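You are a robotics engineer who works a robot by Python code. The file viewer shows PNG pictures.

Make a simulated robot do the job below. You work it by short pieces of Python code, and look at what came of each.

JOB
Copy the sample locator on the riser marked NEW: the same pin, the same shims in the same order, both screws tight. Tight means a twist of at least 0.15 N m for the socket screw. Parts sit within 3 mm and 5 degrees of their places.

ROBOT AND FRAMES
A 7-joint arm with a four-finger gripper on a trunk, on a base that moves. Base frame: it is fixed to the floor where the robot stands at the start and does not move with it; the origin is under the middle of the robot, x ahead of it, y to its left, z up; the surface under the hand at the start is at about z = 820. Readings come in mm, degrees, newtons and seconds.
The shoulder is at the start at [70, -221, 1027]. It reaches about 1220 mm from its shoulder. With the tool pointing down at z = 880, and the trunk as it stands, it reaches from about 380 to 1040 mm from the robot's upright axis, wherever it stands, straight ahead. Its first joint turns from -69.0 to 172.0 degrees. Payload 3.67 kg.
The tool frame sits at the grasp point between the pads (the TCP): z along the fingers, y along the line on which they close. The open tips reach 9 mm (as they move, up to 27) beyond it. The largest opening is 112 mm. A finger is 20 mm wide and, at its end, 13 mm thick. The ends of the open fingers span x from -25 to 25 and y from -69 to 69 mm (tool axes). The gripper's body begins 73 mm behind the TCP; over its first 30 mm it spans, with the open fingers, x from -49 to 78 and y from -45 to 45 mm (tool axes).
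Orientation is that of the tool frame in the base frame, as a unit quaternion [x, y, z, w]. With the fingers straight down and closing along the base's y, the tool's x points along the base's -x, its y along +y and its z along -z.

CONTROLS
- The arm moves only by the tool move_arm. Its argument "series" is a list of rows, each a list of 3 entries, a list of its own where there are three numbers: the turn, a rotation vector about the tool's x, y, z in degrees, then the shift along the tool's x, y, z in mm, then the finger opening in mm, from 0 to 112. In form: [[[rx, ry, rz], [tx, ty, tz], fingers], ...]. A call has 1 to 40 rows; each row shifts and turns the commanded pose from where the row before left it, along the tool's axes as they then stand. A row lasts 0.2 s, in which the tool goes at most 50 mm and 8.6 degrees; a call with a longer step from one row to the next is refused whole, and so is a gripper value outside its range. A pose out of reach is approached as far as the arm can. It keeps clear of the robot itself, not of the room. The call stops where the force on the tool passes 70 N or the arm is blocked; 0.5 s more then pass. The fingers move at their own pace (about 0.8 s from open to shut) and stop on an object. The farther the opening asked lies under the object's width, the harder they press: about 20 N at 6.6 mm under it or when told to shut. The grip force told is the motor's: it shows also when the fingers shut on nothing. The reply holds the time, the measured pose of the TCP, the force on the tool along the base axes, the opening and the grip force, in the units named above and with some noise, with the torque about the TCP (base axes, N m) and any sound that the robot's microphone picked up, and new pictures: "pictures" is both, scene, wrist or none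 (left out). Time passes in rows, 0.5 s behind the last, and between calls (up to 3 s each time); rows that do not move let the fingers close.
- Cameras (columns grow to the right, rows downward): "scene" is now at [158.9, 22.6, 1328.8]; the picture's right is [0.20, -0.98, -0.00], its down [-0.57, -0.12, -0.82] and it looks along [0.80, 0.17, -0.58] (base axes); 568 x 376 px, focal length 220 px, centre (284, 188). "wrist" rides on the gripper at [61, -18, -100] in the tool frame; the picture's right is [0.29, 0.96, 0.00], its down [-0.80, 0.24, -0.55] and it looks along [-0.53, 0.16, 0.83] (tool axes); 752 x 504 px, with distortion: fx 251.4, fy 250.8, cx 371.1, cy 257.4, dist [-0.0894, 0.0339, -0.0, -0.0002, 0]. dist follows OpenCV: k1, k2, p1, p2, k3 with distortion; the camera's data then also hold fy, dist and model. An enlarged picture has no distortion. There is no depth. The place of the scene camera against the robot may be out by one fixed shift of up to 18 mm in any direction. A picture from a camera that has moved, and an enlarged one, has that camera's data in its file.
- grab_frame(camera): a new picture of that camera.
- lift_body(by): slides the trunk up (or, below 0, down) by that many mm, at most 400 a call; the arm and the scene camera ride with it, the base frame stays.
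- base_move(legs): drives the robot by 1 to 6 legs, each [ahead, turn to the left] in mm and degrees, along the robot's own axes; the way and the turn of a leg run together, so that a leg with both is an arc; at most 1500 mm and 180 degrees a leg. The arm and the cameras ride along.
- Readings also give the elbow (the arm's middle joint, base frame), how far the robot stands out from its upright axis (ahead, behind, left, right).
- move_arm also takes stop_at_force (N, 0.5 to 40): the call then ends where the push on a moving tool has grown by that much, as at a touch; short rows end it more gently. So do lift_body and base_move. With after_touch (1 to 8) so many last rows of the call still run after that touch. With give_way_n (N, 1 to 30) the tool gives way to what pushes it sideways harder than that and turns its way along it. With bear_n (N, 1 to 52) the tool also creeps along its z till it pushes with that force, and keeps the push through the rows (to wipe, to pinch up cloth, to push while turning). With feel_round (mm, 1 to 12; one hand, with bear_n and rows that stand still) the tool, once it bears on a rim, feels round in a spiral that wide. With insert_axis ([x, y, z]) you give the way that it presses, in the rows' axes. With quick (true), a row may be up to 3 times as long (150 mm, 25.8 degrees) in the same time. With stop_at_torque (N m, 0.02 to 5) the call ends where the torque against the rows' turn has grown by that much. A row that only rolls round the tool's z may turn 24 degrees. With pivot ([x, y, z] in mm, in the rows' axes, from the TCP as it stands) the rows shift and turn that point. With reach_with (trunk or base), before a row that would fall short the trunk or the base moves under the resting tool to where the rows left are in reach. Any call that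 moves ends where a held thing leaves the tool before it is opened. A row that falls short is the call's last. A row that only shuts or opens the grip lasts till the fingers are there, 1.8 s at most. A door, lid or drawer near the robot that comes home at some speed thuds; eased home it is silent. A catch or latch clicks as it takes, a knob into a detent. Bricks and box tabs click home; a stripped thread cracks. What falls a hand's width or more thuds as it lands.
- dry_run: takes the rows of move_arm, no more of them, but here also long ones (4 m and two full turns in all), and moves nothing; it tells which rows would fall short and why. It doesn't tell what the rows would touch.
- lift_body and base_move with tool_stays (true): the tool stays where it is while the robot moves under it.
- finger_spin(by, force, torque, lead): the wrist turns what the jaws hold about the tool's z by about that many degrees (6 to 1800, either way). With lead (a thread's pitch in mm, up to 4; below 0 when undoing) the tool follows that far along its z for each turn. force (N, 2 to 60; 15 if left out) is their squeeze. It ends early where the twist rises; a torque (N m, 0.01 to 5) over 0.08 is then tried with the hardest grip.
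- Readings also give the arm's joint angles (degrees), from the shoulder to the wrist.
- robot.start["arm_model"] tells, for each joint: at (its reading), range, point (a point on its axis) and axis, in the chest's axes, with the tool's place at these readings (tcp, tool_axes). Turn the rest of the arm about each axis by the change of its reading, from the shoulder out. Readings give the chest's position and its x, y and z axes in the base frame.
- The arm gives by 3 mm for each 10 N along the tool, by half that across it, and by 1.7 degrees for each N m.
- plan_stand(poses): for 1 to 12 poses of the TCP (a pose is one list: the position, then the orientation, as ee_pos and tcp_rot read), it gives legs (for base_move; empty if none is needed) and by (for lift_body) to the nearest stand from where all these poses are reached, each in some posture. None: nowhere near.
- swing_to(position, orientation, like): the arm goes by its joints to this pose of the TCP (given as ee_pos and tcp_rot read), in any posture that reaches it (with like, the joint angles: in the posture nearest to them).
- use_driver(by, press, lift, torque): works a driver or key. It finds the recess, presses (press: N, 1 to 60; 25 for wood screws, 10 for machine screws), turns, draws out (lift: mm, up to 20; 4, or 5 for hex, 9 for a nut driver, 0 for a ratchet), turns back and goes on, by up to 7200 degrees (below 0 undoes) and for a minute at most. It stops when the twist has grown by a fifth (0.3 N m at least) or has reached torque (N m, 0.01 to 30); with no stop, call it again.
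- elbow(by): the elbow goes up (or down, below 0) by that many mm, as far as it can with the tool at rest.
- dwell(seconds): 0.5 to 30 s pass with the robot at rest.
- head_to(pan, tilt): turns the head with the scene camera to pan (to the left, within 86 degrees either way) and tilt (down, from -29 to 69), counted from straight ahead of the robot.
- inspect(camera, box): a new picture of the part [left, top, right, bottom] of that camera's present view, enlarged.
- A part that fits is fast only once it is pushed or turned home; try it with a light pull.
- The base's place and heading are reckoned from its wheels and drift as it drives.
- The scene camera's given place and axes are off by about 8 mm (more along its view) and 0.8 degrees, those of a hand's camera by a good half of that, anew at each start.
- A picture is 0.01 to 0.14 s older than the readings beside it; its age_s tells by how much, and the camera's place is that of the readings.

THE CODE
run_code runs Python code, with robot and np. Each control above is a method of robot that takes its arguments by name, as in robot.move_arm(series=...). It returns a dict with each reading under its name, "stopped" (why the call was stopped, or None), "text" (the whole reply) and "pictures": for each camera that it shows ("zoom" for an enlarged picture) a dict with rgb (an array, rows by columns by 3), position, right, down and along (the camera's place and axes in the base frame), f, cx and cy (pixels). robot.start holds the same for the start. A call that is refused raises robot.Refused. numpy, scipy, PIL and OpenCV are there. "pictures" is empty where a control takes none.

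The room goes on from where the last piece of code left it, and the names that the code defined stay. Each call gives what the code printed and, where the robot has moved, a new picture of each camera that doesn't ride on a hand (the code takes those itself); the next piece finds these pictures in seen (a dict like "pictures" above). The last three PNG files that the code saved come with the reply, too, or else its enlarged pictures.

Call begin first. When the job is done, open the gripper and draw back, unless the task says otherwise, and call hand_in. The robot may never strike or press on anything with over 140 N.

Request:
begin()

```text
The code runs in /workdir/runs/start0.
t: 0.0
ee_pos: [509.0, 174.1, 1169.2]
tcp_rot: [0.0, 1.0, 0.0, -0.001]
ft_force: [0.4, -0.1, 0.0]
ft_torque: [-0.04, -0.02, 0.01]
width: 112.0
gripper_force: 0.0
joint angles: [169.6, -4.3, 44.7, 100.9, -4.6, -68.7, 46.3]
elbow: [190.2, -156.2, 1530.0]
trunk travel left (down, up): [-475.0, 365.0]
robot x, y, heading: [1.9, -2.9, 0.1]
stands out: [573.0, 280.0, 300.0, 300.0]
chest position: [-0.5, 1.4, 1027.0]
chest axes: [[1.0, 0.0, -0.0001], [0.0, 1.0, 0.0001], [0.0001, -0.0001, 1.0]]
head pan, tilt: [11.8, 35.3]
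at 0 s; pictures: scene
```

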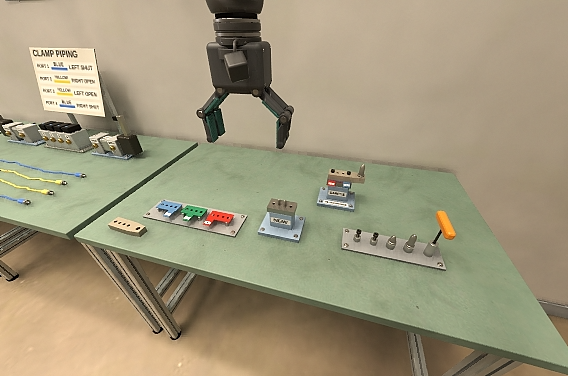

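```python
import json
from PIL import Image
print(robot.start.keys())
print(robot.start['arm_model'])
for k,v in robot.start['pictures'].items():
    print(k,{a:b for a,b in v.items() if a!='rgb'})
def save(p,name):
    Image.fromarray(p['rgb']).save(name)
r=robot.inspect(camera='scene',box=[300,150,390,220]); save(r['pictures']['zoom'],'a.png'); print(r['text'])
r=robot.inspect(camera='scene',box=[330,200,470,280]); save(r['pictures']['zoom'],'b.png')
r=robot.inspect(camera='scene',box=[100,170,320,260]); save(r['pictures']['zoom'],'c.png')
```

```text
dict_keys(['stopped', 'text', 't', 'ee_pos', 'tcp_rot', 'ft_force', 'ft_torque', 'width', 'gripper_force', 'joint angles', 'elbow', 'trunk travel left (down, up)', 'robot x, y, heading', 'stands out', 'chest position', 'chest axes', 'head pan, tilt', 'pictures', 'arm_model'])
{'at': [169.6, -4.25, 44.69, 100.95, -4.62, -68.73, 46.34], 'range': [[-66.0, 170.0], [-23.0, 147.0], [-147.0, 147.0], [2.0, 144.0], [-164.0, 164.0], [-115.0, 115.0], [-172.0, 172.0]], 'point': [[69.9, -136.1, 0.1], [69.9, -221.4, 0.1], [98.0, -209.8, 153.1], [188.7, -157.1, 503.6], [298.7, -46.0, 481.8], [508.6, 174.2, 363.5], [508.6, 174.2, 308.5]], 'axis': [[0.0, -1.0, 0.0001], [0.9836, 0.0, -0.1805], [0.18, 0.0742, 0.9809], [-0.7013, 0.7089, 0.075], [0.6431, 0.6745, -0.3627], [0.7238, -0.69, 0.0001], [0.0002, 0.0, -1.0]], 'slides': [False, False, False, False, False, False, False], 'tcp': [508.7, 174.2, 142.0], 'tool_axes': [[-1.0, -0.0006, -0.0002], [-0.0006, 1.0, 0.0], [0.0002, 0.0, -1.0]]}
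scene {'position': array([ 158.9,   22.6, 1328.8]), 'right': array([ 2.041e-01, -9.789e-01, -1.000e-04]), 'down': array([-0.5661, -0.1179, -0.8159]), 'along': array([ 0.7987,  0.1666, -0.5782]), 'f': 220.2, 'cx': 284.0, 'cy': 188.0, 'age_s': 0.041}
wrist {'position': array([ 448.3,  156. , 1268.5]), 'right': array([-2.887e-01,  9.574e-01,  2.000e-04]), 'down': array([0.7978, 0.2406, 0.5528]), 'along': array([ 0.5292,  0.1597, -0.8333]), 'f': 251.4, 'cx': 371.1, 'cy': 257.4, 'fy': 250.8, 'dist': array([-0.0894,  0.0339, -0.    , -0.0002,  0.    ]), 'model': 'radial', 'age_s': 0.047}
5.37 times; it has an f, cx and cy of its own
at 0 s; pictures: a.png, b.png, c.png
```

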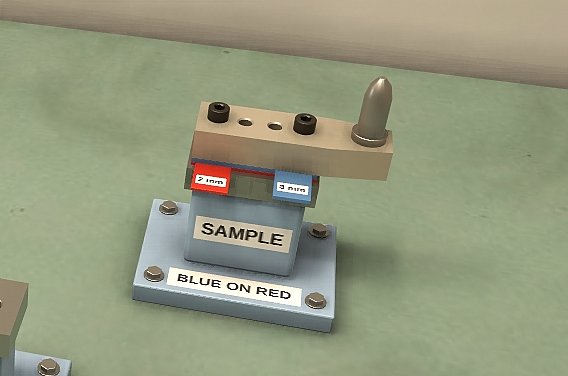

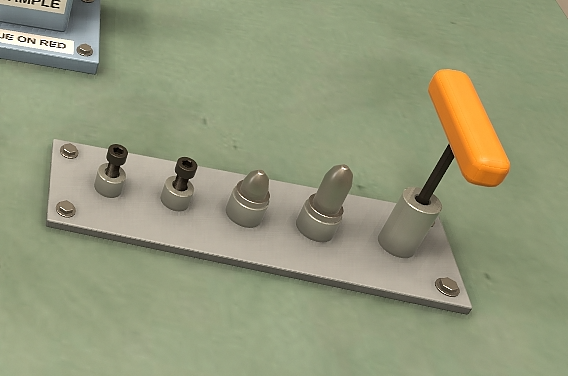

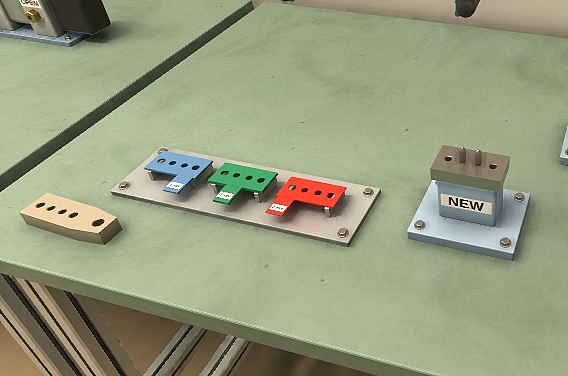

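```python
r=robot.grab_frame(camera='wrist'); save(r['pictures']['wrist'],'a.png'); print(r['text'])
r=robot.inspect(camera='scene',box=[250,190,320,245]); save(r['pictures']['zoom'],'b.png')
r=robot.inspect(camera='scene',box=[145,190,245,240]); save(r['pictures']['zoom'],'c.png')
```

```text
taken
at 0 s; pictures: a.png, b.png, c.png
```

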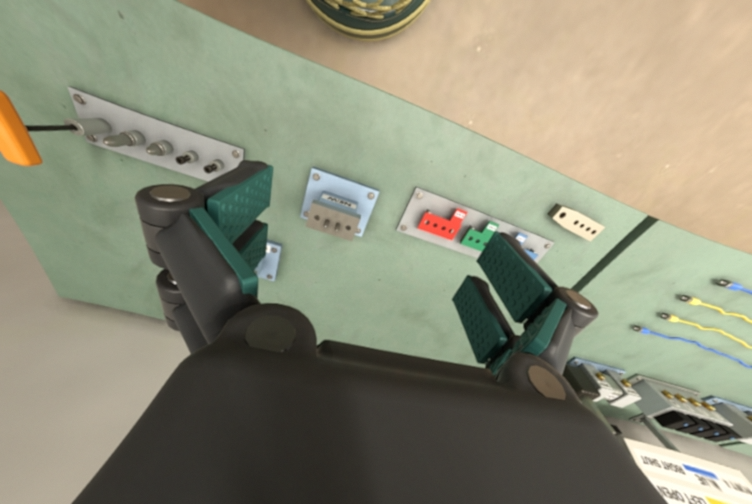

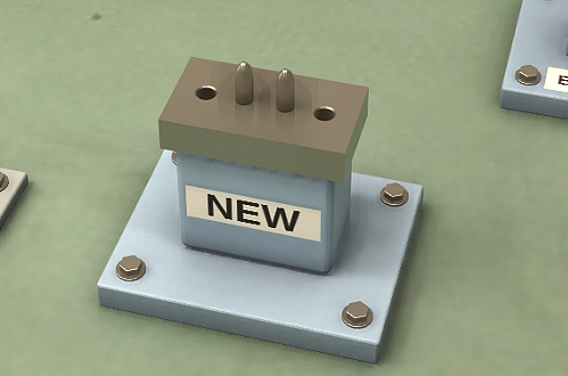

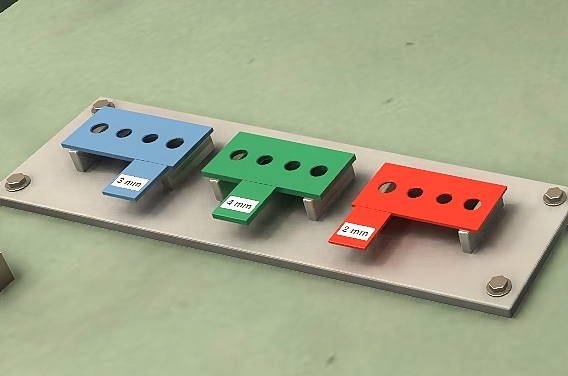

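```python
import cv2
from scipy.spatial.transform import Rotation as Rot
np.set_printoptions(precision=2,suppress=True,linewidth=160)
def ray(p,u,v):
    if 'dist' in p and p.get('dist') is not None and np.any(p['dist']):
        K=np.array([[p['f'],0,p['cx']],[0,p.get('fy',p['f']),p['cy']],[0,0,1]])
        xy=cv2.undistortPointsIter(np.array([[[u,v]]],float),K,np.array(p['dist'],float),None,None,(3,50,1e-9))[0,0]
    else:
        xy=[(u-p['cx'])/p['f'],(v-p['cy'])/p.get('fy',p['f'])]
    d=xy[0]*np.array(p['right'])+xy[1]*np.array(p['down'])+np.array(p['along'])
    return np.array(p['position'],float),d/np.linalg.norm(d)
def onz(p,u,v,z):
    o,d=ray(p,u,v); return o+d*(z-o[2])/d[2]
def proj(p,X):
    X=np.array(X,float)-p['position']
    x,y,z=X@p['right'],X@p['down'],X@p['along']
    x/=z;y/=z
    if 'dist' in p and p.get('dist') is not None:
        k=p['dist'];r2=x*x+y*y;s=1+k[0]*r2+k[1]*r2*r2
        x,y=x*s+2*k[2]*x*y+k[3]*(r2+2*x*x),y*s+k[2]*(r2+2*y*y)+2*k[3]*x*y
    return np.array([p['f']*x+p['cx'],p.get('fy',p['f'])*y+p['cy']])
def tri(obs):
    A=np.zeros((3,3));b=np.zeros(3);R=[]
    for p,u,v in obs:
        o,d=ray(p,u,v);M=np.eye(3)-np.outer(d,d);A+=M;b+=M@o;R.append((o,M))
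    X=np.linalg.solve(A,b)
    return X,[round(float(np.linalg.norm(M@(X-o))),2) for o,M in R]
S0=robot.start['pictures']['scene'];W0=robot.start['pictures']['wrist']
for n,a,b in [('newtop',(282,205),(334,221)),('red',(221,215),(436,226)),('block',(127,226),(578,222)),('screw1',(358,231),(211,168)),('screw2',(376,235),(183,159)),('pinshort',(393,237),(150,149)),('pintall',(414,235),(108,141)),('handle',(446,226),(10,130))]:
    print(n,tri([(S0,*a),(W0,*b)]))
for n,a,z in [('sample',(341,172),900),('samplebase',(336,207),828),('rackL',(341,249),826),('rackR',(446,270),826),('newL',(258,233),830),('newR',(299,240),830),('shimL',(143,216),826),('shimR',(235,236),826)]:
    print(n,onz(S0,*a,z))
print({a:b for a,b in r['pictures']['zoom'].items() if a!='rgb'})
```

```text
newtop (array([625.59, 138.12, 924.95]), [12.57, 12.57])
red (array([601.  , 313.07, 881.45]), [5.04, 5.04])
block (array([519.59, 573.5 , 863.45]), [2.94, 2.94])
screw1 (array([623.17, -80.93, 862.46]), [15.36, 15.36])
screw2 (array([ 623.8 , -131.03,  855.5 ]), [15.76, 15.76])
pinshort (array([ 618.  , -174.38,  863.91]), [14.09, 14.09])
pintall (array([ 617.94, -221.68,  880.71]), [15.15, 15.15])
handle (array([ 624.65, -287.27,  921.22]), [13.35, 13.35])
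sample [896.51 -42.04 900.  ]
samplebase [775.07 -35.11 828.  ]
rackL [593.22 -52.08 826.  ]
rackR [ 579.59 -317.96  826.  ]
newL [600.11 195.42 830.  ]
newR [598.2   69.24 830.  ]
shimL [598.39 596.59 826.  ]
shimR [577.8  261.17 826.  ]
{'position': array([ 158.9,   22.6, 1328.8]), 'right': array([ 0.2 , -0.98, -0.  ]), 'down': array([-0.57, -0.12, -0.82]), 'along': array([ 0.8 ,  0.17, -0.58]), 'f': 1250.8, 'cx': 789.5, 'cy': 34.6, 'age_s': 0.041}
at 0 s; pictures: none, as the robot has not moved
```

```python
ST={'r':robot.start,'grip':112.0}
def upd(r):
    if 'ee_pos' in r: ST['r']=r
    return r
def cur():
    r=ST['r']; return np.array(r['ee_pos'],float),Rot.from_quat(r['tcp_rot'])
def Rdown(yaw=0,tilt=0):
    # yaw about base z; tilt about the tool's y
    return Rot.from_euler('z',yaw,degrees=True)*Rot.from_quat([0,1,0,0])*Rot.from_euler('y',tilt,degrees=True)
def mkrows(p0,R0,p1,R1,grip,step=40,astep=7.5):
    rv=(R0.inv()*R1).as_rotvec()
    n=int(max(1,np.ceil(np.linalg.norm(p1-p0)/step),np.ceil(np.degrees(np.linalg.norm(rv))/astep)))
    rows=[];R=R0
    for i in range(n):
        t=R.inv().apply((p1-p0)/n)
        rows.append([list(map(float,np.degrees(rv/n))),list(map(float,t)),float(grip)])
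        R=R*Rot.from_rotvec(rv/n)
    return rows
def brief(r):
    p=np.array(r['ee_pos']);R=Rot.from_quat(r['tcp_rot'])
    e=(R*Rot.from_quat([0,1,0,0]).inv()).as_euler('xyz',degrees=True)
    print('t',r.get('t'),'pos',p,'eul',e,'F',r['ft_force'],'T',r['ft_torque'],'w',r['width'],'gf',r['gripper_force'],'stop',r['stopped'])
def goto(p,R=None,grip=None,step=40,astep=7.5,fix=0,quiet=False,**kw):
    p0,R0=cur()
    if R is None: R=R0
    if grip is not None: ST['grip']=grip
    p=np.array(p,float)
    rows=mkrows(p0,R0,p,R,ST['grip'],step,astep)
    while rows:
        r=upd(robot.move_arm(series=rows[:40],**kw)); rows=rows[40:]
        if r['stopped']: break
    for i in range(fix):
        if r['stopped']: break
        p0,R0=cur()
        if np.linalg.norm(p-p0)<0.25 and (R0.inv()*R).magnitude()<np.radians(0.15): break
        r=upd(robot.move_arm(series=mkrows(p0,R0,p,R,ST['grip'])))
    if not quiet: brief(r)
    return r
def dry(p,R):
    p0,R0=cur()
    r=robot.dry_run(series=mkrows(p0,R0,np.array(p,float),R,ST['grip'],100,25)); return r['text']
for p in [(600,130,1000),(600,130,900),(520,570,840),(600,500,840),(600,-280,950),(600,-280,1080),(800,-35,1000)]:
    for yaw in (0,90,-90):
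        print(p,yaw,dry(p,Rdown(yaw)))
```

```text
(600, 130, 1000) 0 every row is in reach
(600, 130, 1000) 90 every row is in reach
(600, 130, 1000) -90 every row is in reach
(600, 130, 900) 0 every row is in reach
(600, 130, 900) 90 every row is in reach
(600, 130, 900) -90 every row is in reach
(520, 570, 840) 0 would fall short: row 5, 6 (row 5: joint 2 at its end (1 is at the shoulder); short by 4.0 mm and 0.0 degrees; no clear posture reaches the last pose from here; it does with the tool turned by [21.0, 21.0, 0.0] degrees about the base axes; with reach_with the robot looks for a place from which the rows are in reach)
(520, 570, 840) 90 would fall short: row 6 (row 6: joint 2 at its end (1 is at the shoulder); short by 88.0 mm and 16.0 degrees; no clear posture reaches the last pose from here; it does with the tool turned by [21.0, 21.0, 0.0] degrees about the base axes; with reach_with the robot looks for a place from which the rows are in reach)
(520, 570, 840) -90 would fall short: row 5, 6 (row 5: joint 2 at its end (1 is at the shoulder); short by 3.0 mm and 0.0 degrees; no clear posture reaches the last pose from here; it does with the tool turned by [21.0, 21.0, 0.0] degrees about the base axes; with reach_with the robot looks for a place from which the rows are in reach)
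(600, 500, 840) 0 every row is in reach
(600, 500, 840) 90 would fall short: row 5 (row 5: joint 2 at its end (1 is at the shoulder); short by 6.0 mm and 1.0 degrees; no clear posture reaches the last pose from here; it does with the base 100.0 mm ahead and 0.0 to the left; it does with the tool turned by [0.0, -15.0, 0.0] degrees about the base axes; with reach_with the robot looks for a place from which the rows are in reach)
(600, 500, 840) -90 would fall short: row 5 (row 5: joint 2, 7 at its end (1 is at the shoulder); short by 12.0 mm and 2.0 degrees; no clear posture reaches the last pose from here; it does with the base 100.0 mm ahead and 0.0 to the left; it does with the tool turned by [11.0, 11.0, 0.0] degrees about the base axes; with reach_with the robot looks for a place from which the rows are in reach)
(600, -280, 950) 0 every row is in reach
(600, -280, 950) 90 every row is in reach
(600, -280, 950) -90 every row is in reach
(600, -280, 1080) 0 every row is in reach
(600, -280, 1080) 90 every row is in reach
(600, -280, 1080) -90 every row is in reach
(800, -35, 1000) 0 every row is in reach
(800, -35, 1000) 90 every row is in reach
(800, -35, 1000) -90 every row is in reach
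at 0 s; pictures: scene
```

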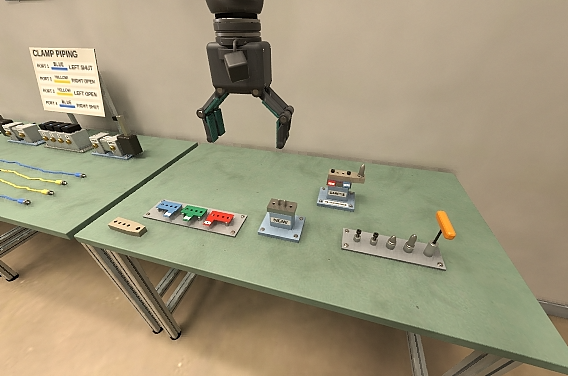

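```python
V={}
def snap(name,box=None,cam='wrist'):
    if box is None:
        r=robot.grab_frame(camera=cam); p=r['pictures'][cam]
    else:
        r=robot.inspect(camera=cam,box=[int(b) for b in box]); p=r['pictures']['zoom']
    p=dict(p); p['tcp']=cur(); V[name]=p; save(p,name+'.png'); return p
def zoomat(name,X,half=60,cam='wrist',ref=None):
    if ref is None: ref=robot.grab_frame(camera=cam)['pictures'][cam]
    u,v=proj(ref,X); H,W=ref['rgb'].shape[:2]
    hw=half;hh=half*H/W
    u=min(max(u,hw),W-hw);v=min(max(v,hh),H-hh)
    return snap(name,[u-hw,v-hh,u+hw,v+hh],cam)
goto((640,130,1010),Rdown(0),fix=1)
p=snap('n0')
z=zoomat('n0z',(620,130,900),90,ref=p)
print({a:b for a,b in z.items() if a!='rgb'},z['rgb'].shape)
```

```text
t 2.3 pos [ 642.   130.1 1010.2] eul [0.   0.11 0.  ] F [-0.3, 0.0, 1.0] T [-0.02, 0.0, 0.01] w 112.0 gf 0.0 stop None
{'position': array([ 578.7,  111.9, 1109.7]), 'right': array([-0.29,  0.96,  0.  ]), 'down': array([0.8 , 0.24, 0.55]), 'along': array([ 0.53,  0.16, -0.83]), 'f': 995.9, 'cx': 351.0, 'cy': 656.0, 'age_s': 0.036, 'tcp': (array([ 642. ,  130.1, 1010.2]), Rotation.from_matrix(array([[-1.,  0., -0.],
                            [ 0.,  1.,  0.],
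                            [ 0.,  0., -1.]])))} (503, 752, 3)
at 2 s; pictures: scene, n0.png, n0z.png
```

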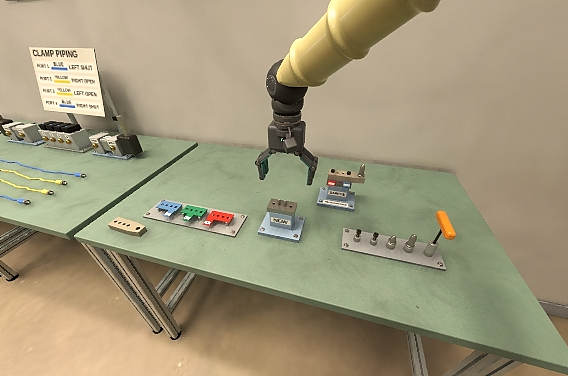

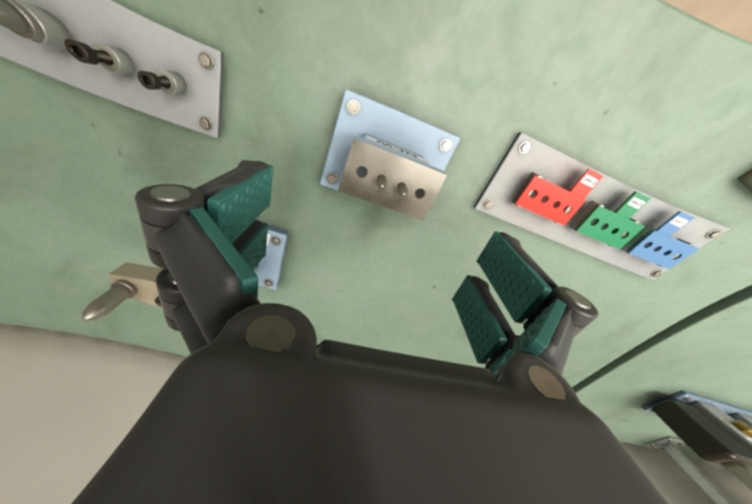

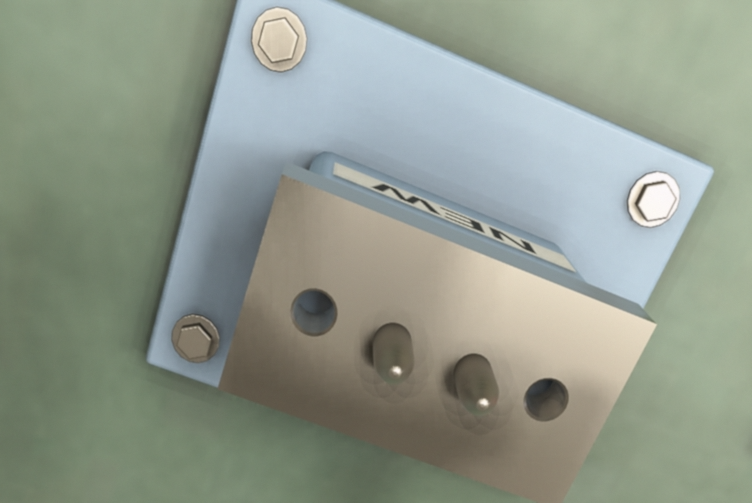

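```python
C=np.array([622,130,905.])
views=[((622,130,985),0,0),((622,130,985),45,0),((622,130,985),90,0),((622,130,985),-45,0),((622,130,985),-90,0),((660,130,1000),0,-20),((600,130,1000),0,20),((680,170,1000),0,0)]
for i,(p,yaw,tilt) in enumerate(views):
    print(i,dry(p,Rdown(yaw,tilt))[:100])
for i,(p,yaw,tilt) in enumerate(views):
    goto(p,Rdown(yaw,tilt))
    r=upd(robot.dwell(seconds=0.6)); brief(r)
    f=snap(f'cal{i}')
    zoomat(f'cal{i}z',C,110,ref=f)
def sheet(names,out,cols=2,scale=1.0):
    ims=[V[n]['rgb'] if isinstance(n,str) else n for n in names]
    H=max(i.shape[0] for i in ims);W=max(i.shape[1] for i in ims)
    rows=(len(ims)+cols-1)//cols
    S=np.zeros((rows*H,cols*W,3),np.uint8)
    for k,i in enumerate(ims): S[(k//cols)*H:(k//cols)*H+i.shape[0],(k%cols)*W:(k%cols)*W+i.shape[1]]=i
    if scale!=1: S=cv2.resize(S,None,fx=scale,fy=scale,interpolation=cv2.INTER_AREA)
    Image.fromarray(S).save(out)
sheet([f'cal{i}z' for i in range(4)],'s1.png');sheet([f'cal{i}z' for i in range(4,8)],'s2.png')
```

```text
0 every row is in reach
1 every row is in reach
2 every row is in reach
3 every row is in reach
4 every row is in reach
5 every row is in reach
6 every row is in reach
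7 every row is in reach
t 2.9 pos [621.1 130.7 985.4] eul [ 0.11 -0.69 -0.  ] F [0.4, 0.0, 1.2] T [0.0, 0.01, 0.03] w 112.0 gf 0.0 stop None
t 3.5 pos [621.5 130.9 985. ] eul [ 0.11 -0.57 -0.  ] F [-0.6, -0.2, 0.1] T [0.0, 0.01, 0.01] w 112.0 gf 0.0 stop None
t 5.3 pos [619.9 131.2 984.2] eul [ 0.09  0.21 45.18] F [-0.1, 0.1, -0.5] T [-0.01, -0.03, -0.02] w 112.0 gf 0.1 stop None
t 5.9 pos [620.2 131.1 983.8] eul [ 0.19  0.17 45.03] F [0.4, -0.8, -0.6] T [0.01, 0.02, -0.01] w 112.0 gf 0.1 stop None
t 7.5 pos [622.9 129.9 985.9] eul [-0.    0.16 89.92] F [0.2, -0.2, 0.0] T [-0.02, -0.01, 0.02] w 112.0 gf 0.1 stop None
t 8.1 pos [623.3 129.7 985.6] eul [ 0.    0.   89.76] F [0.2, 0.1, 0.4] T [-0.02, 0.02, -0.02] w 112.0 gf 0.1 stop None
t 12.3 pos [621.5 129.5 984.6] eul [  0.09  -0.21 -44.82] F [-0.2, -0.1, -0.7] T [0.03, -0.01, 0.02] w 112.0 gf 0.0 stop None
t 12.9 pos [621.6 129.5 984.6] eul [  0.24  -0.27 -44.67] F [0.8, 0.0, -0.4] T [-0.01, 0.01, 0.02] w 112.0 gf 0.0 stop None
t 14.8 pos [622.5 130.5 986. ] eul [ -0.32   0.16 -90.24] F [-0.8, 0.0, 0.3] T [0.0, 0.0, -0.02] w 112.0 gf 0.0 stop None
t 15.4 pos [622.7 130.6 985.5] eul [ -0.08   0.08 -90.08] F [0.1, 0.2, -0.5] T [0.02, 0.04, 0.03] w 112.0 gf 0.0 stop None
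t 18.4 pos [ 659.6  129.7 1000.1] eul [ -0.26 -20.04   0.16] F [0.2, -0.7, 0.3] T [0.02, -0.02, -0.02] w 112.0 gf 0.0 stop None
t 19.0 pos [ 659.7  129.3 1000.2] eul [ -0.24 -19.7    0.04] F [0.1, -0.5, -0.5] T [0.02, -0.03, 0.02] w 112.0 gf 0.0 stop None
t 20.6 pos [ 599.   130.4 1000.8] eul [ 0.24 19.7   0.04] F [0.2, -0.2, -1.0] T [0.02, -0.03, 0.0] w 112.0 gf 0.1 stop None
t 21.2 pos [ 599.4  130.3 1000.4] eul [ 0.12 19.7   0.02] F [-0.6, 0.1, 0.4] T [0.0, -0.01, -0.01] w 112.0 gf 0.1 stop None
t 22.2 pos [679.5 171.9 998.3] eul [-0.    0.23 -0.34] F [-0.1, 0.3, -0.5] T [-0.01, 0.0, 0.02] w 112.0 gf 0.0 stop None
t 22.8 pos [679.4 172.4 998.5] eul [-0.11  0.11 -0.23] F [0.5, 0.5, 0.6] T [0.01, 0.01, 0.0] w 112.0 gf 0.0 stop None
at 23 s; pictures: scene, cal7z.png, s1.png, s2.png
```

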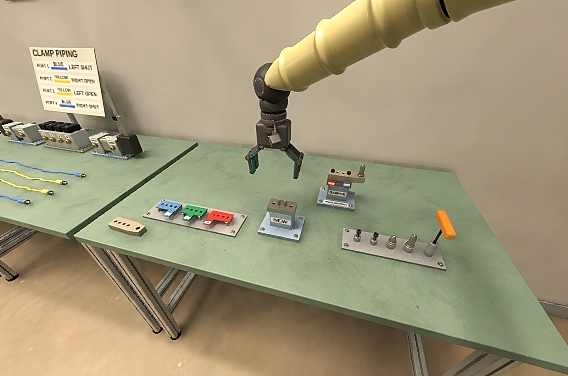

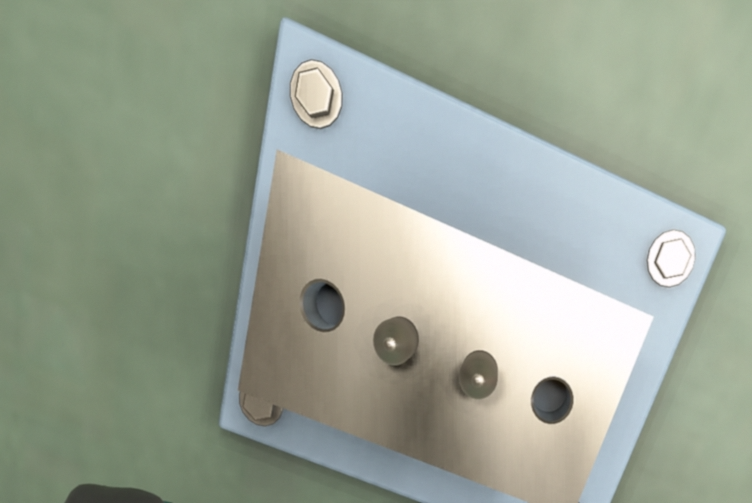

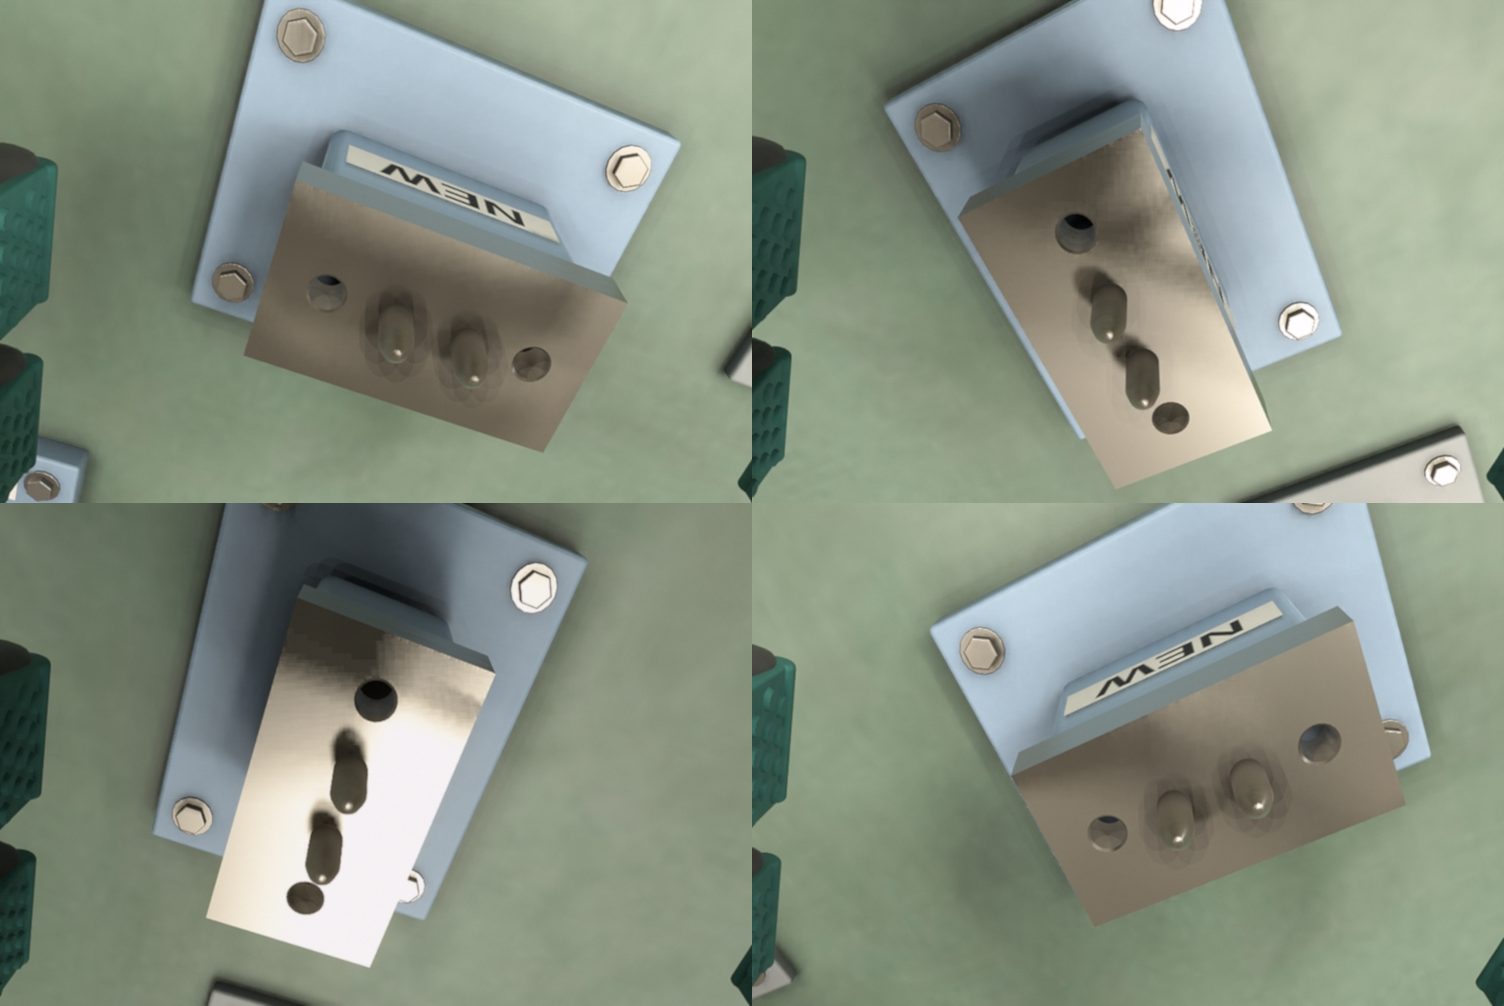

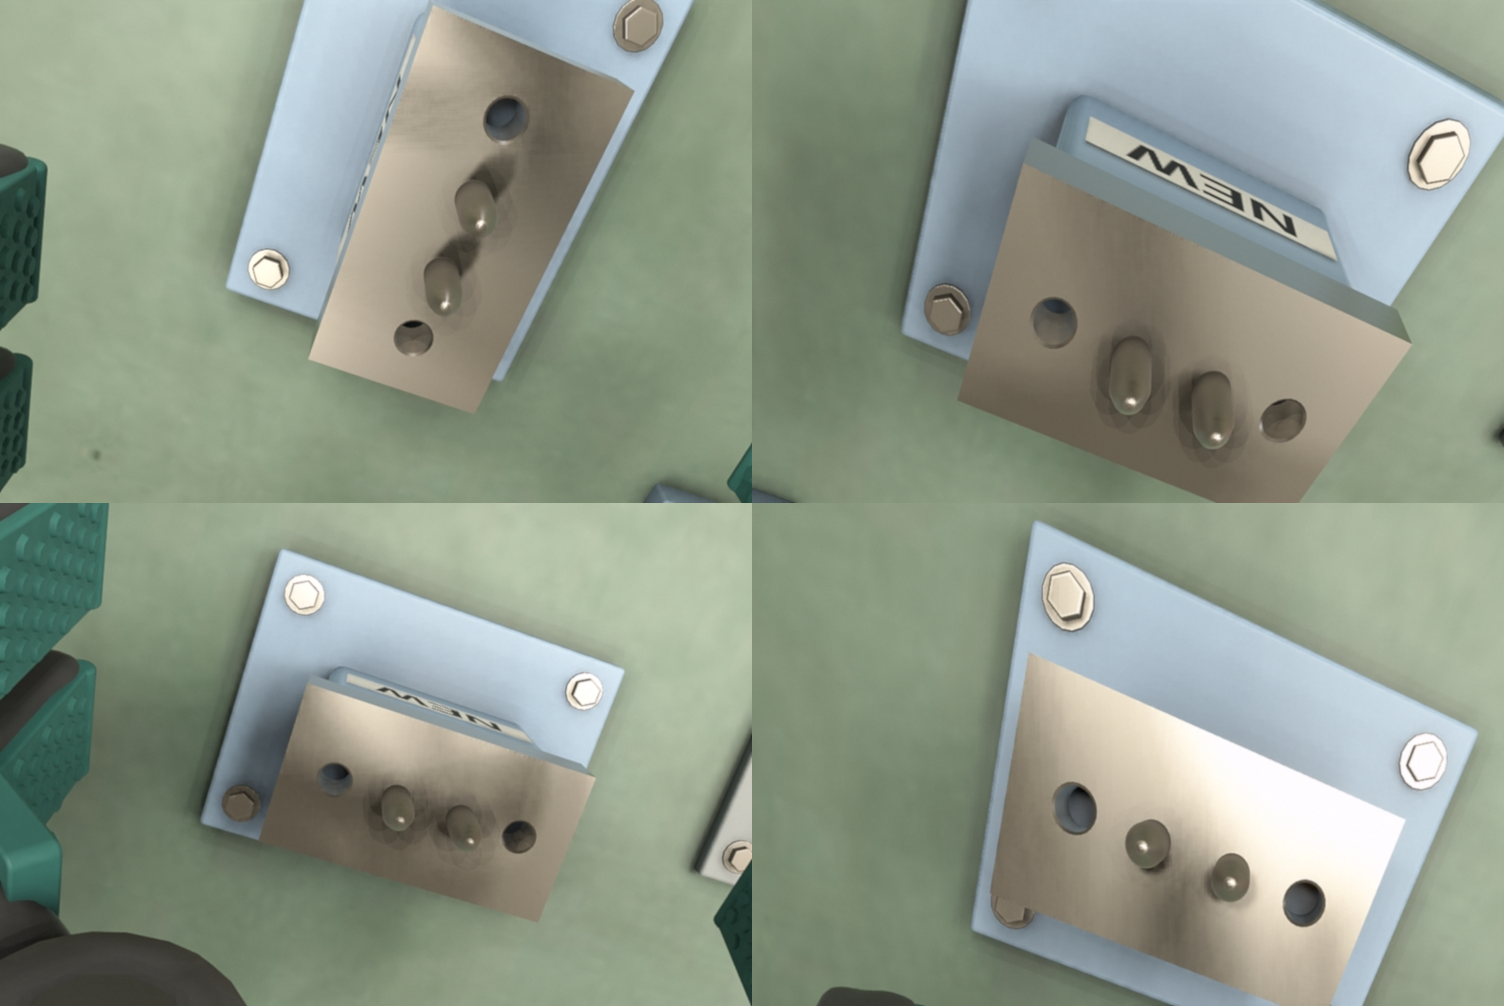

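```python
from scipy.optimize import least_squares
OBS={
'cal0z':dict(A=(297,186),B=(627,302),C=(543,452),D=(244,354),H1=(327,293),H2=(531.5,364),b=(680,144),d=(192,300)),
'cal1z':dict(A=(391,129),D=(208,216),B=(520,430),C=(364,489),H1=(324,233),H2=(418.5,417.5),d=(134,105),b=(589,335)),
'cal2z':dict(D=(298,96),A=(495,170),B=(370,464),C=(206,414),H1=(376,197),H2=(305,395),a=(587,55),c=(153,330),b=(426,416)),
'cal3z':dict(A=(260,272),B=(601,118),C=(653,301),D=(344,423),H1=(355.5,330.5),H2=(567,240),a=(178,127),c=(679,253)),
'cal4z':dict(B=(432,9),C=(634,91),D=(475,413),A=(308,359),H2=(506,118),H1=(413.5,338),a=(227,287),d=(502,380)),
'cal5z':dict(A=(272,164),B=(660,344),D=(206,400),H1=(302,322),H2=(531.5,420),d=(150,332)),
'cal6z':dict(A=(309,181),B=(595,274),C=(539,419),D=(260,338),H1=(335,276),H2=(519,334),a=(282,46),b=(624,167),d=(202,319)),
'cal7z':dict(A=(276,150),B=(653,317),D=(239,390),H1=(323,305),H2=(552,400),a=(283,17),b=(725,229),d=(220,427)),
'n0z':dict(A=(282,175),B=(656,324),D=(219,386),H1=(314,312),H2=(546.5,399.5),b=(714,171),d=(147,360))}
def camR(p): 
    return Rot.from_matrix(np.array([p['right'],p['down'],p['along']]).T)
def corr(p,d,e=None):
    q=dict(p);R=camR(p)
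    q['position']=np.array(p['position'])+R.apply(d[:3]);R=R*Rot.from_rotvec(np.radians(d[3:6]))
    if e is not None:
        q['position']=q['position']+e[:3];R=Rot.from_rotvec(np.radians(e[3:]))*R
    M=R.as_matrix();q['right'],q['down'],q['along']=M[:,0],M[:,1],M[:,2]
    return q
names=sorted({k for o in OBS.values() for k in o})
X0={n:tri([(V[v],*o[n]) for v,o in OBS.items() if n in o]) for n in names}
for n in names: print(n,X0[n])
vs=list(OBS)
def res(x,useE):
    d=x[:6];P=x[6:6+3*len(names)].reshape(-1,3);E=x[6+3*len(names):].reshape(-1,6)
    out=[]
    for i,v in enumerate(vs):
        q=corr(V[v],d,E[i] if useE else None)
        for n,uv in OBS[v].items(): out+=list((proj(q,P[names.index(n)])-uv)/1.0)
    out+=list(d[:3]/5)+list(d[3:]/0.6)
    out+=list((E/np.array([.2,.2,.2,.05,.05,.05])).ravel())
    return np.array(out)
x0=np.r_[np.zeros(6),np.array([X0[n][0] for n in names]).ravel(),np.zeros(6*len(vs))]
for useE in (0,1):
    s=least_squares(res,x0,args=(useE,))
    nobs=2*sum(len(o) for o in OBS.values())
    print('d',s.x[:6],'rms',np.sqrt(np.mean(s.fun[:nobs]**2)))
    cov=np.linalg.inv(s.jac.T@s.jac);print('sd',np.sqrt(np.diag(cov))[:9])
    P=dict(zip(names,s.x[6:6+3*len(names)].reshape(-1,3)))
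    for n in names: print(n,P[n])
print(s.x[6+3*len(names):].reshape(-1,6))
DC=s.x[:6].copy()
for v in vs:
    p,R=V[v]['tcp'];print(R.inv().apply(V[v]['position']-p),(R.inv()*camR(V[v])).as_rotvec(degrees=True))
```

```text
A (array([609.01, 107.13, 912.35]), [1.83, 3.62, 5.57, 0.99, 3.77, 3.11, 1.8, 2.97, 1.21])
B (array([613.26, 182.59, 913.56]), [1.38, 3.24, 5.25, 1.12, 4.18, 3.07, 1.7, 3.55, 1.6])
C (array([654.22, 179.47, 912.95]), [1.98, 2.22, 4.02, 1.32, 4.38, 1.8])
D (array([650.69, 104.65, 911.5 ]), [1.46, 3.55, 5.22, 0.93, 4.09, 3.47, 1.23, 3.08, 1.39])
H1 (array([630.58, 119.04, 911.87]), [1.58, 3.09, 5.29, 0.98, 3.95, 3.17, 1.66, 3.13, 1.25])
H2 (array([633.44, 168.57, 912.48]), [1.38, 3.24, 5.14, 0.88, 3.81, 3.07, 1.34, 3.08, 1.5])
a (array([581.54,  86.27, 835.89]), [5.97, 2.11, 4.27, 2.88, 3.31])
b (array([586.71, 208.91, 832.79]), [2.51, 1.77, 6.02, 0.57, 3.17, 1.93])
c (array([680.86, 198.15, 839.59]), [3.49, 3.49])
d (array([676.41,  82.25, 836.7 ]), [1.48, 4.66, 4.6, 3.1, 2.15, 2.45, 1.39])
d [-2.26  2.02 -8.91 -0.06 -0.35 -0.49] rms 2.3945719500915708
sd [0.24 0.36 0.17 0.08 0.06 0.05 0.09 0.09 0.38]
A [608.77 103.07 912.98]
B [612.99 182.15 913.12]
C [656.91 180.04 912.05]
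D [652.31 100.57 912.22]
H1 [631.29 115.57 912.35]
H2 [634.19 167.51 912.09]
a [579.94  81.27 833.92]
b [587.01 206.07 836.22]
c [685.13 200.65 835.06]
d [679.07  76.28 834.76]
d [-2.25  1.17 -8.43 -0.15 -0.36 -0.47] rms 0.8108565064249472
sd [0.3  0.52 0.54 0.1  0.1  0.12 0.18 0.2  0.92]
A [608.73 102.96 911.77]
B [613.02 182.21 911.94]
C [656.93 180.07 911.29]
D [652.34 100.48 911.18]
H1 [631.3  115.49 911.21]
H2 [634.26 167.53 910.96]
a [580.    81.59 833.72]
b [587.17 205.85 835.9 ]
c [685.51 200.83 835.21]
d [679.12  76.08 833.53]
[[-0.2  -0.43  0.08 -0.06  0.03 -0.06]
 [ 0.07  0.18  0.06  0.02 -0.02  0.04]
 [ 0.05  0.17 -0.04  0.04 -0.01 -0.03]
 [ 0.39  0.24  0.43  0.04 -0.09  0.02]
 [ 0.02 -0.09 -0.02 -0.02 -0.01 -0.01]
 [-0.36 -0.2  -0.36 -0.03  0.11 -0.01]
 [-0.42  0.06 -0.18  0.    0.09  0.  ]
 [-0.05  0.14 -0.01  0.03  0.01  0.02]
 [ 0.5  -0.06  0.04 -0.03 -0.12  0.01]]
[ 61.01 -17.7  -99.25] [-28.89 -21.43  71.01]
[ 61.04 -18.94 -99.99] [-28.73 -21.52  71.09]
[ 61.23 -17.56 -99.5 ] [-28.84 -21.27  71.03]
[ 60.67 -19.11 -98.57] [-28.83 -21.46  71.14]
[  59.92  -19.03 -100.39] [-28.8  -21.51  71.05]
[  60.42  -16.56 -100.59] [-28.94 -21.71  71.  ]
[  60.78  -18.18 -100.96] [-28.68 -21.43  71.13]
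[ 61.12 -19.44 -99.04] [-28.99 -21.37  71.  ]
[ 63.5  -18.2  -99.37] [-28.98 -21.48  70.96]
at 23 s; pictures: none, as the robot has not moved
```

```python
for i in range(8):
    r=upd(robot.move_arm(series=[[[0,0,0],[0,0,0],112]],pictures='wrist'))
    p=r['pictures']['wrist'];q=robot.grab_frame(camera='wrist');pp,R=cur()
    print(r['t'],r['ee_pos'],r['tcp_rot'],p['position'],R.inv().apply(p['position']-pp),q['pictures']['wrist']['position'],r['joint angles'],r['chest position'])
print(r['text']);print(q.keys())
```

```text
23.0 [679.4, 172.3, 998.6] [0.002, 1.0, -0.001, -0.001] [ 618.4  153.3 1097.8] [ 61.12 -19.44 -99.04] [ 618.4  153.3 1097.8] [139.7, -0.3, 48.9, 91.4, -32.7, -63.5, 57.5] [-0.1, -0.1, 1025.1]
23.3 [679.4, 172.3, 998.6] [0.002, 1.0, -0.001, -0.001] [ 618.4  153.3 1097.8] [ 61.12 -19.44 -99.04] [ 618.4  153.3 1097.8] [139.7, -0.3, 48.9, 91.4, -32.7, -63.5, 57.5] [-0.1, -0.0, 1025.1]
23.6 [679.4, 172.3, 998.6] [0.002, 1.0, -0.001, -0.001] [ 618.4  153.3 1097.8] [ 61.12 -19.44 -99.04] [ 618.4  153.3 1097.8] [139.7, -0.3, 48.9, 91.4, -32.7, -63.5, 57.5] [-0.1, -0.0, 1025.1]
23.9 [679.4, 172.3, 998.6] [0.002, 1.0, -0.001, -0.001] [ 618.4  153.3 1097.8] [ 61.12 -19.44 -99.04] [ 618.4  153.3 1097.8] [139.7, -0.3, 48.9, 91.4, -32.7, -63.5, 57.5] [-0.1, -0.0, 1025.1]
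24.2 [679.4, 172.3, 998.6] [0.002, 1.0, -0.001, -0.001] [ 618.4  153.3 1097.8] [ 61.12 -19.44 -99.04] [ 618.4  153.3 1097.8] [139.7, -0.3, 48.9, 91.4, -32.7, -63.5, 57.5] [-0.1, -0.0, 1025.1]
24.5 [679.4, 172.3, 998.6] [0.002, 1.0, -0.001, -0.001] [ 618.4  153.3 1097.8] [ 61.12 -19.44 -99.04] [ 618.4  153.3 1097.8] [139.7, -0.3, 48.9, 91.4, -32.7, -63.5, 57.5] [-0.1, -0.0, 1025.1]
24.8 [679.4, 172.3, 998.6] [0.002, 1.0, -0.001, -0.001] [ 618.4  153.3 1097.8] [ 61.12 -19.44 -99.04] [ 618.4  153.3 1097.8] [139.7, -0.3, 48.9, 91.4, -32.7, -63.5, 57.5] [-0.1, -0.0, 1025.1]
25.1 [679.4, 172.3, 998.6] [0.002, 1.0, -0.001, -0.001] [ 618.4  153.3 1097.8] [ 61.12 -19.44 -99.04] [ 618.4  153.3 1097.8] [139.7, -0.3, 48.9, 91.4, -32.7, -63.5, 57.5] [-0.1, -0.0, 1025.1]
t: 25.1
ee_pos: [679.4, 172.3, 998.6]
tcp_rot: [0.002, 1.0, -0.001, -0.001]
ft_force: [-0.4, 0.3, -0.5]
mean force: [-0.04, 0.3, 0.23]
ft_torque: [0.0, 0.03, 0.03]
width: 112.0
gripper_force: 0.1
joint angles: [139.7, -0.3, 48.9, 91.4, -32.7, -63.5, 57.5]
elbow: [421.2, -191.0, 1407.5]
joints allow a turn about the tool's z of: [90.0, -250.0]
trunk travel left (down, up): [-475.0, 365.0]
robot x, y, heading: [1.9, -2.9, 0.1]
stands out: [744.0, 280.0, 300.0, 302.0]
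chest position: [-0.1, -0.0, 1025.1]
chest axes: [[1.0, 0.0, -0.0002], [0.0, 1.0, 0.0001], [0.0002, -0.0001, 1.0]]
head pan, tilt: [11.8, 35.3]
dict_keys(['stopped', 'text', 'taken', 'pictures'])
at 25 s; pictures: scene
```

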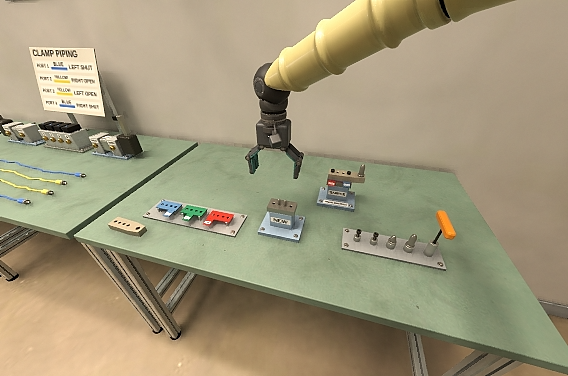

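```python
TN=np.array([60.8,-18.2,-99.6]);RN=Rot.from_rotvec([-28.85,-21.46,71.05],degrees=True)
def fromtcp(p,keepR=False):
    q=dict(p);pp,R=p['tcp']
    if keepR: R=camR(p)*RN.inv()
    q['position']=pp+R.apply(TN);M=(R*RN).as_matrix();q['right'],q['down'],q['along']=M[:,0],M[:,1],M[:,2];return q
Vs=dict(V)
vs=[v for v in OBS if v!='n0z']
x0=np.r_[np.zeros(6),np.array([X0[n][0] for n in names]).ravel(),np.zeros(6*len(vs))]
nobs=2*sum(len(OBS[v]) for v in vs)
for mode in ('given','tcp','tcpR'):
    for v in vs: V[v]=Vs[v] if mode=='given' else fromtcp(Vs[v],mode=='tcpR')
    s=least_squares(res,x0,args=(0,))
    P=dict(zip(names,s.x[6:6+3*len(names)].reshape(-1,3)))
    print(mode,'d',s.x[:6],'rms',np.sqrt(np.mean(s.fun[:nobs]**2)),P['H1'],P['H2'],P['a'],P['b'],P['d'])
for v in vs: V[v]=Vs[v]
```

```text
given d [-2.69  2.76 -8.73  0.18 -0.22 -0.48] rms 2.1166562689008535 [631.4  115.53 912.32] [634.3  167.48 911.91] [579.57  81.01 832.83] [586.88 205.82 836.16] [679.36  76.18 833.69]
tcp d [-2.21  0.84 -7.34 -0.1  -0.48 -0.03] rms 2.204660485666929 [631.63 115.84 909.54] [635.16 168.03 909.02] [579.95  82.53 832.27] [587.94 206.67 834.89] [679.06  76.21 831.52]
tcpR d [-2.01  1.48 -8.23 -0.03 -0.51 -0.14] rms 2.1517820070257296 [631.68 115.73 909.95] [635.15 168.07 909.39] [579.7   81.96 831.49] [587.67 206.75 834.63] [679.57  75.8  831.14]
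at 25 s; pictures: none, as the robot has not moved
```

```python
DC=np.array([-2.3,1.3,-8.3,-0.1,-0.38,-0.42])
def cc(n): return corr(V[n] if isinstance(n,str) else n,DC)
def projN(p,X):
    X=np.array(X,float)-p['position']
    z=X@p['along'];x=X@p['right']/z;y=X@p['down']/z
    if p.get('dist') is not None:
        k=p['dist'];r2=x*x+y*y;s=1+k[0]*r2+k[1]*r2*r2
        x,y=x*s+2*k[2]*x*y+k[3]*(r2+2*x*x),y*s+k[2]*(r2+2*y*y)+2*k[3]*x*y
    return p['f']*x+p['cx'],p.get('fy',p['f'])*y+p['cy']
def ortho(n,c,hx=45,hy=65,s=6,grid=True):
    p=cc(n)
    H,W=int(2*hx*s),int(2*hy*s)
    vv,uu=np.mgrid[0:H,0:W]
    X=np.stack([c[0]+hx-vv/s,c[1]+hy-uu/s,np.full(vv.shape,c[2],float)],-1)
    u,v=projN(p,X)
    im=cv2.remap(p['rgb'],u.astype(np.float32),v.astype(np.float32),cv2.INTER_CUBIC)
    if grid:
        for x in range(int(np.ceil((c[0]-hx)/10))*10,int(c[0]+hx)+1,10):
            for y in range(int(np.ceil((c[1]-hy)/10))*10,int(c[1]+hy)+1,10):
                a=(int(round((c[1]+hy-y)*s)),int(round((c[0]+hx-x)*s)))
                cv2.drawMarker(im,a,(255,0,255),cv2.MARKER_CROSS,5,1)
            cv2.putText(im,str(x),(0,int((c[0]+hx-x)*s)+4),0,0.4,(255,255,0),1)
        for y in range(int(np.ceil((c[1]-hy)/10))*10,int(c[1]+hy)+1,10):
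            cv2.putText(im,str(y),(int((c[1]+hy-y)*s)-12,10),0,0.4,(255,255,0),1)
    return im
def look(name,X,half=110):
    f=snap(name); return zoomat(name+'z',X,half,ref=cc(f))
def settle(t=0.5):
    return upd(robot.dwell(seconds=t))
goto((680,130,1060),Rdown(0))
goto((790,-50,1050),Rdown(0));settle()
look('s0',(815,-55,920),100)
goto((740,-60,1040),Rdown(0,-25));settle()
look('s1',(815,-55,920),100)
goto((880,-50,1050),Rdown(0));settle()
look('s2',(815,-55,920),110)
sheet(['s0','s0z','s1z','s2z'],'o.png')
```

```text
t 26.0 pos [ 679.7  127.6 1061. ] eul [0.23 0.   0.  ] F [0.5, 0.6, 0.2] T [0.0, 0.02, 0.02] w 112.0 gf 0.2 stop None
t 27.7 pos [ 790.4  -48.4 1051.1] eul [-0.23  0.23 -0.12] F [0.0, 0.8, 0.1] T [-0.01, -0.03, -0.01] w 112.0 gf 0.0 stop None
t 30.2 pos [ 740.5  -59.8 1040.9] eul [ -0.12 -25.07   0.03] F [-0.9, -0.6, -1.4] T [0.01, 0.03, 0.01] w 112.0 gf 0.0 stop None
t 32.0 pos [ 881.9  -50.4 1048.6] eul [0.   0.46 0.11] F [1.0, 0.5, -0.4] T [-0.02, -0.03, 0.01] w 112.0 gf 0.0 stop None
at 32 s; pictures: scene, s2.png, s2z.png, o.png
```

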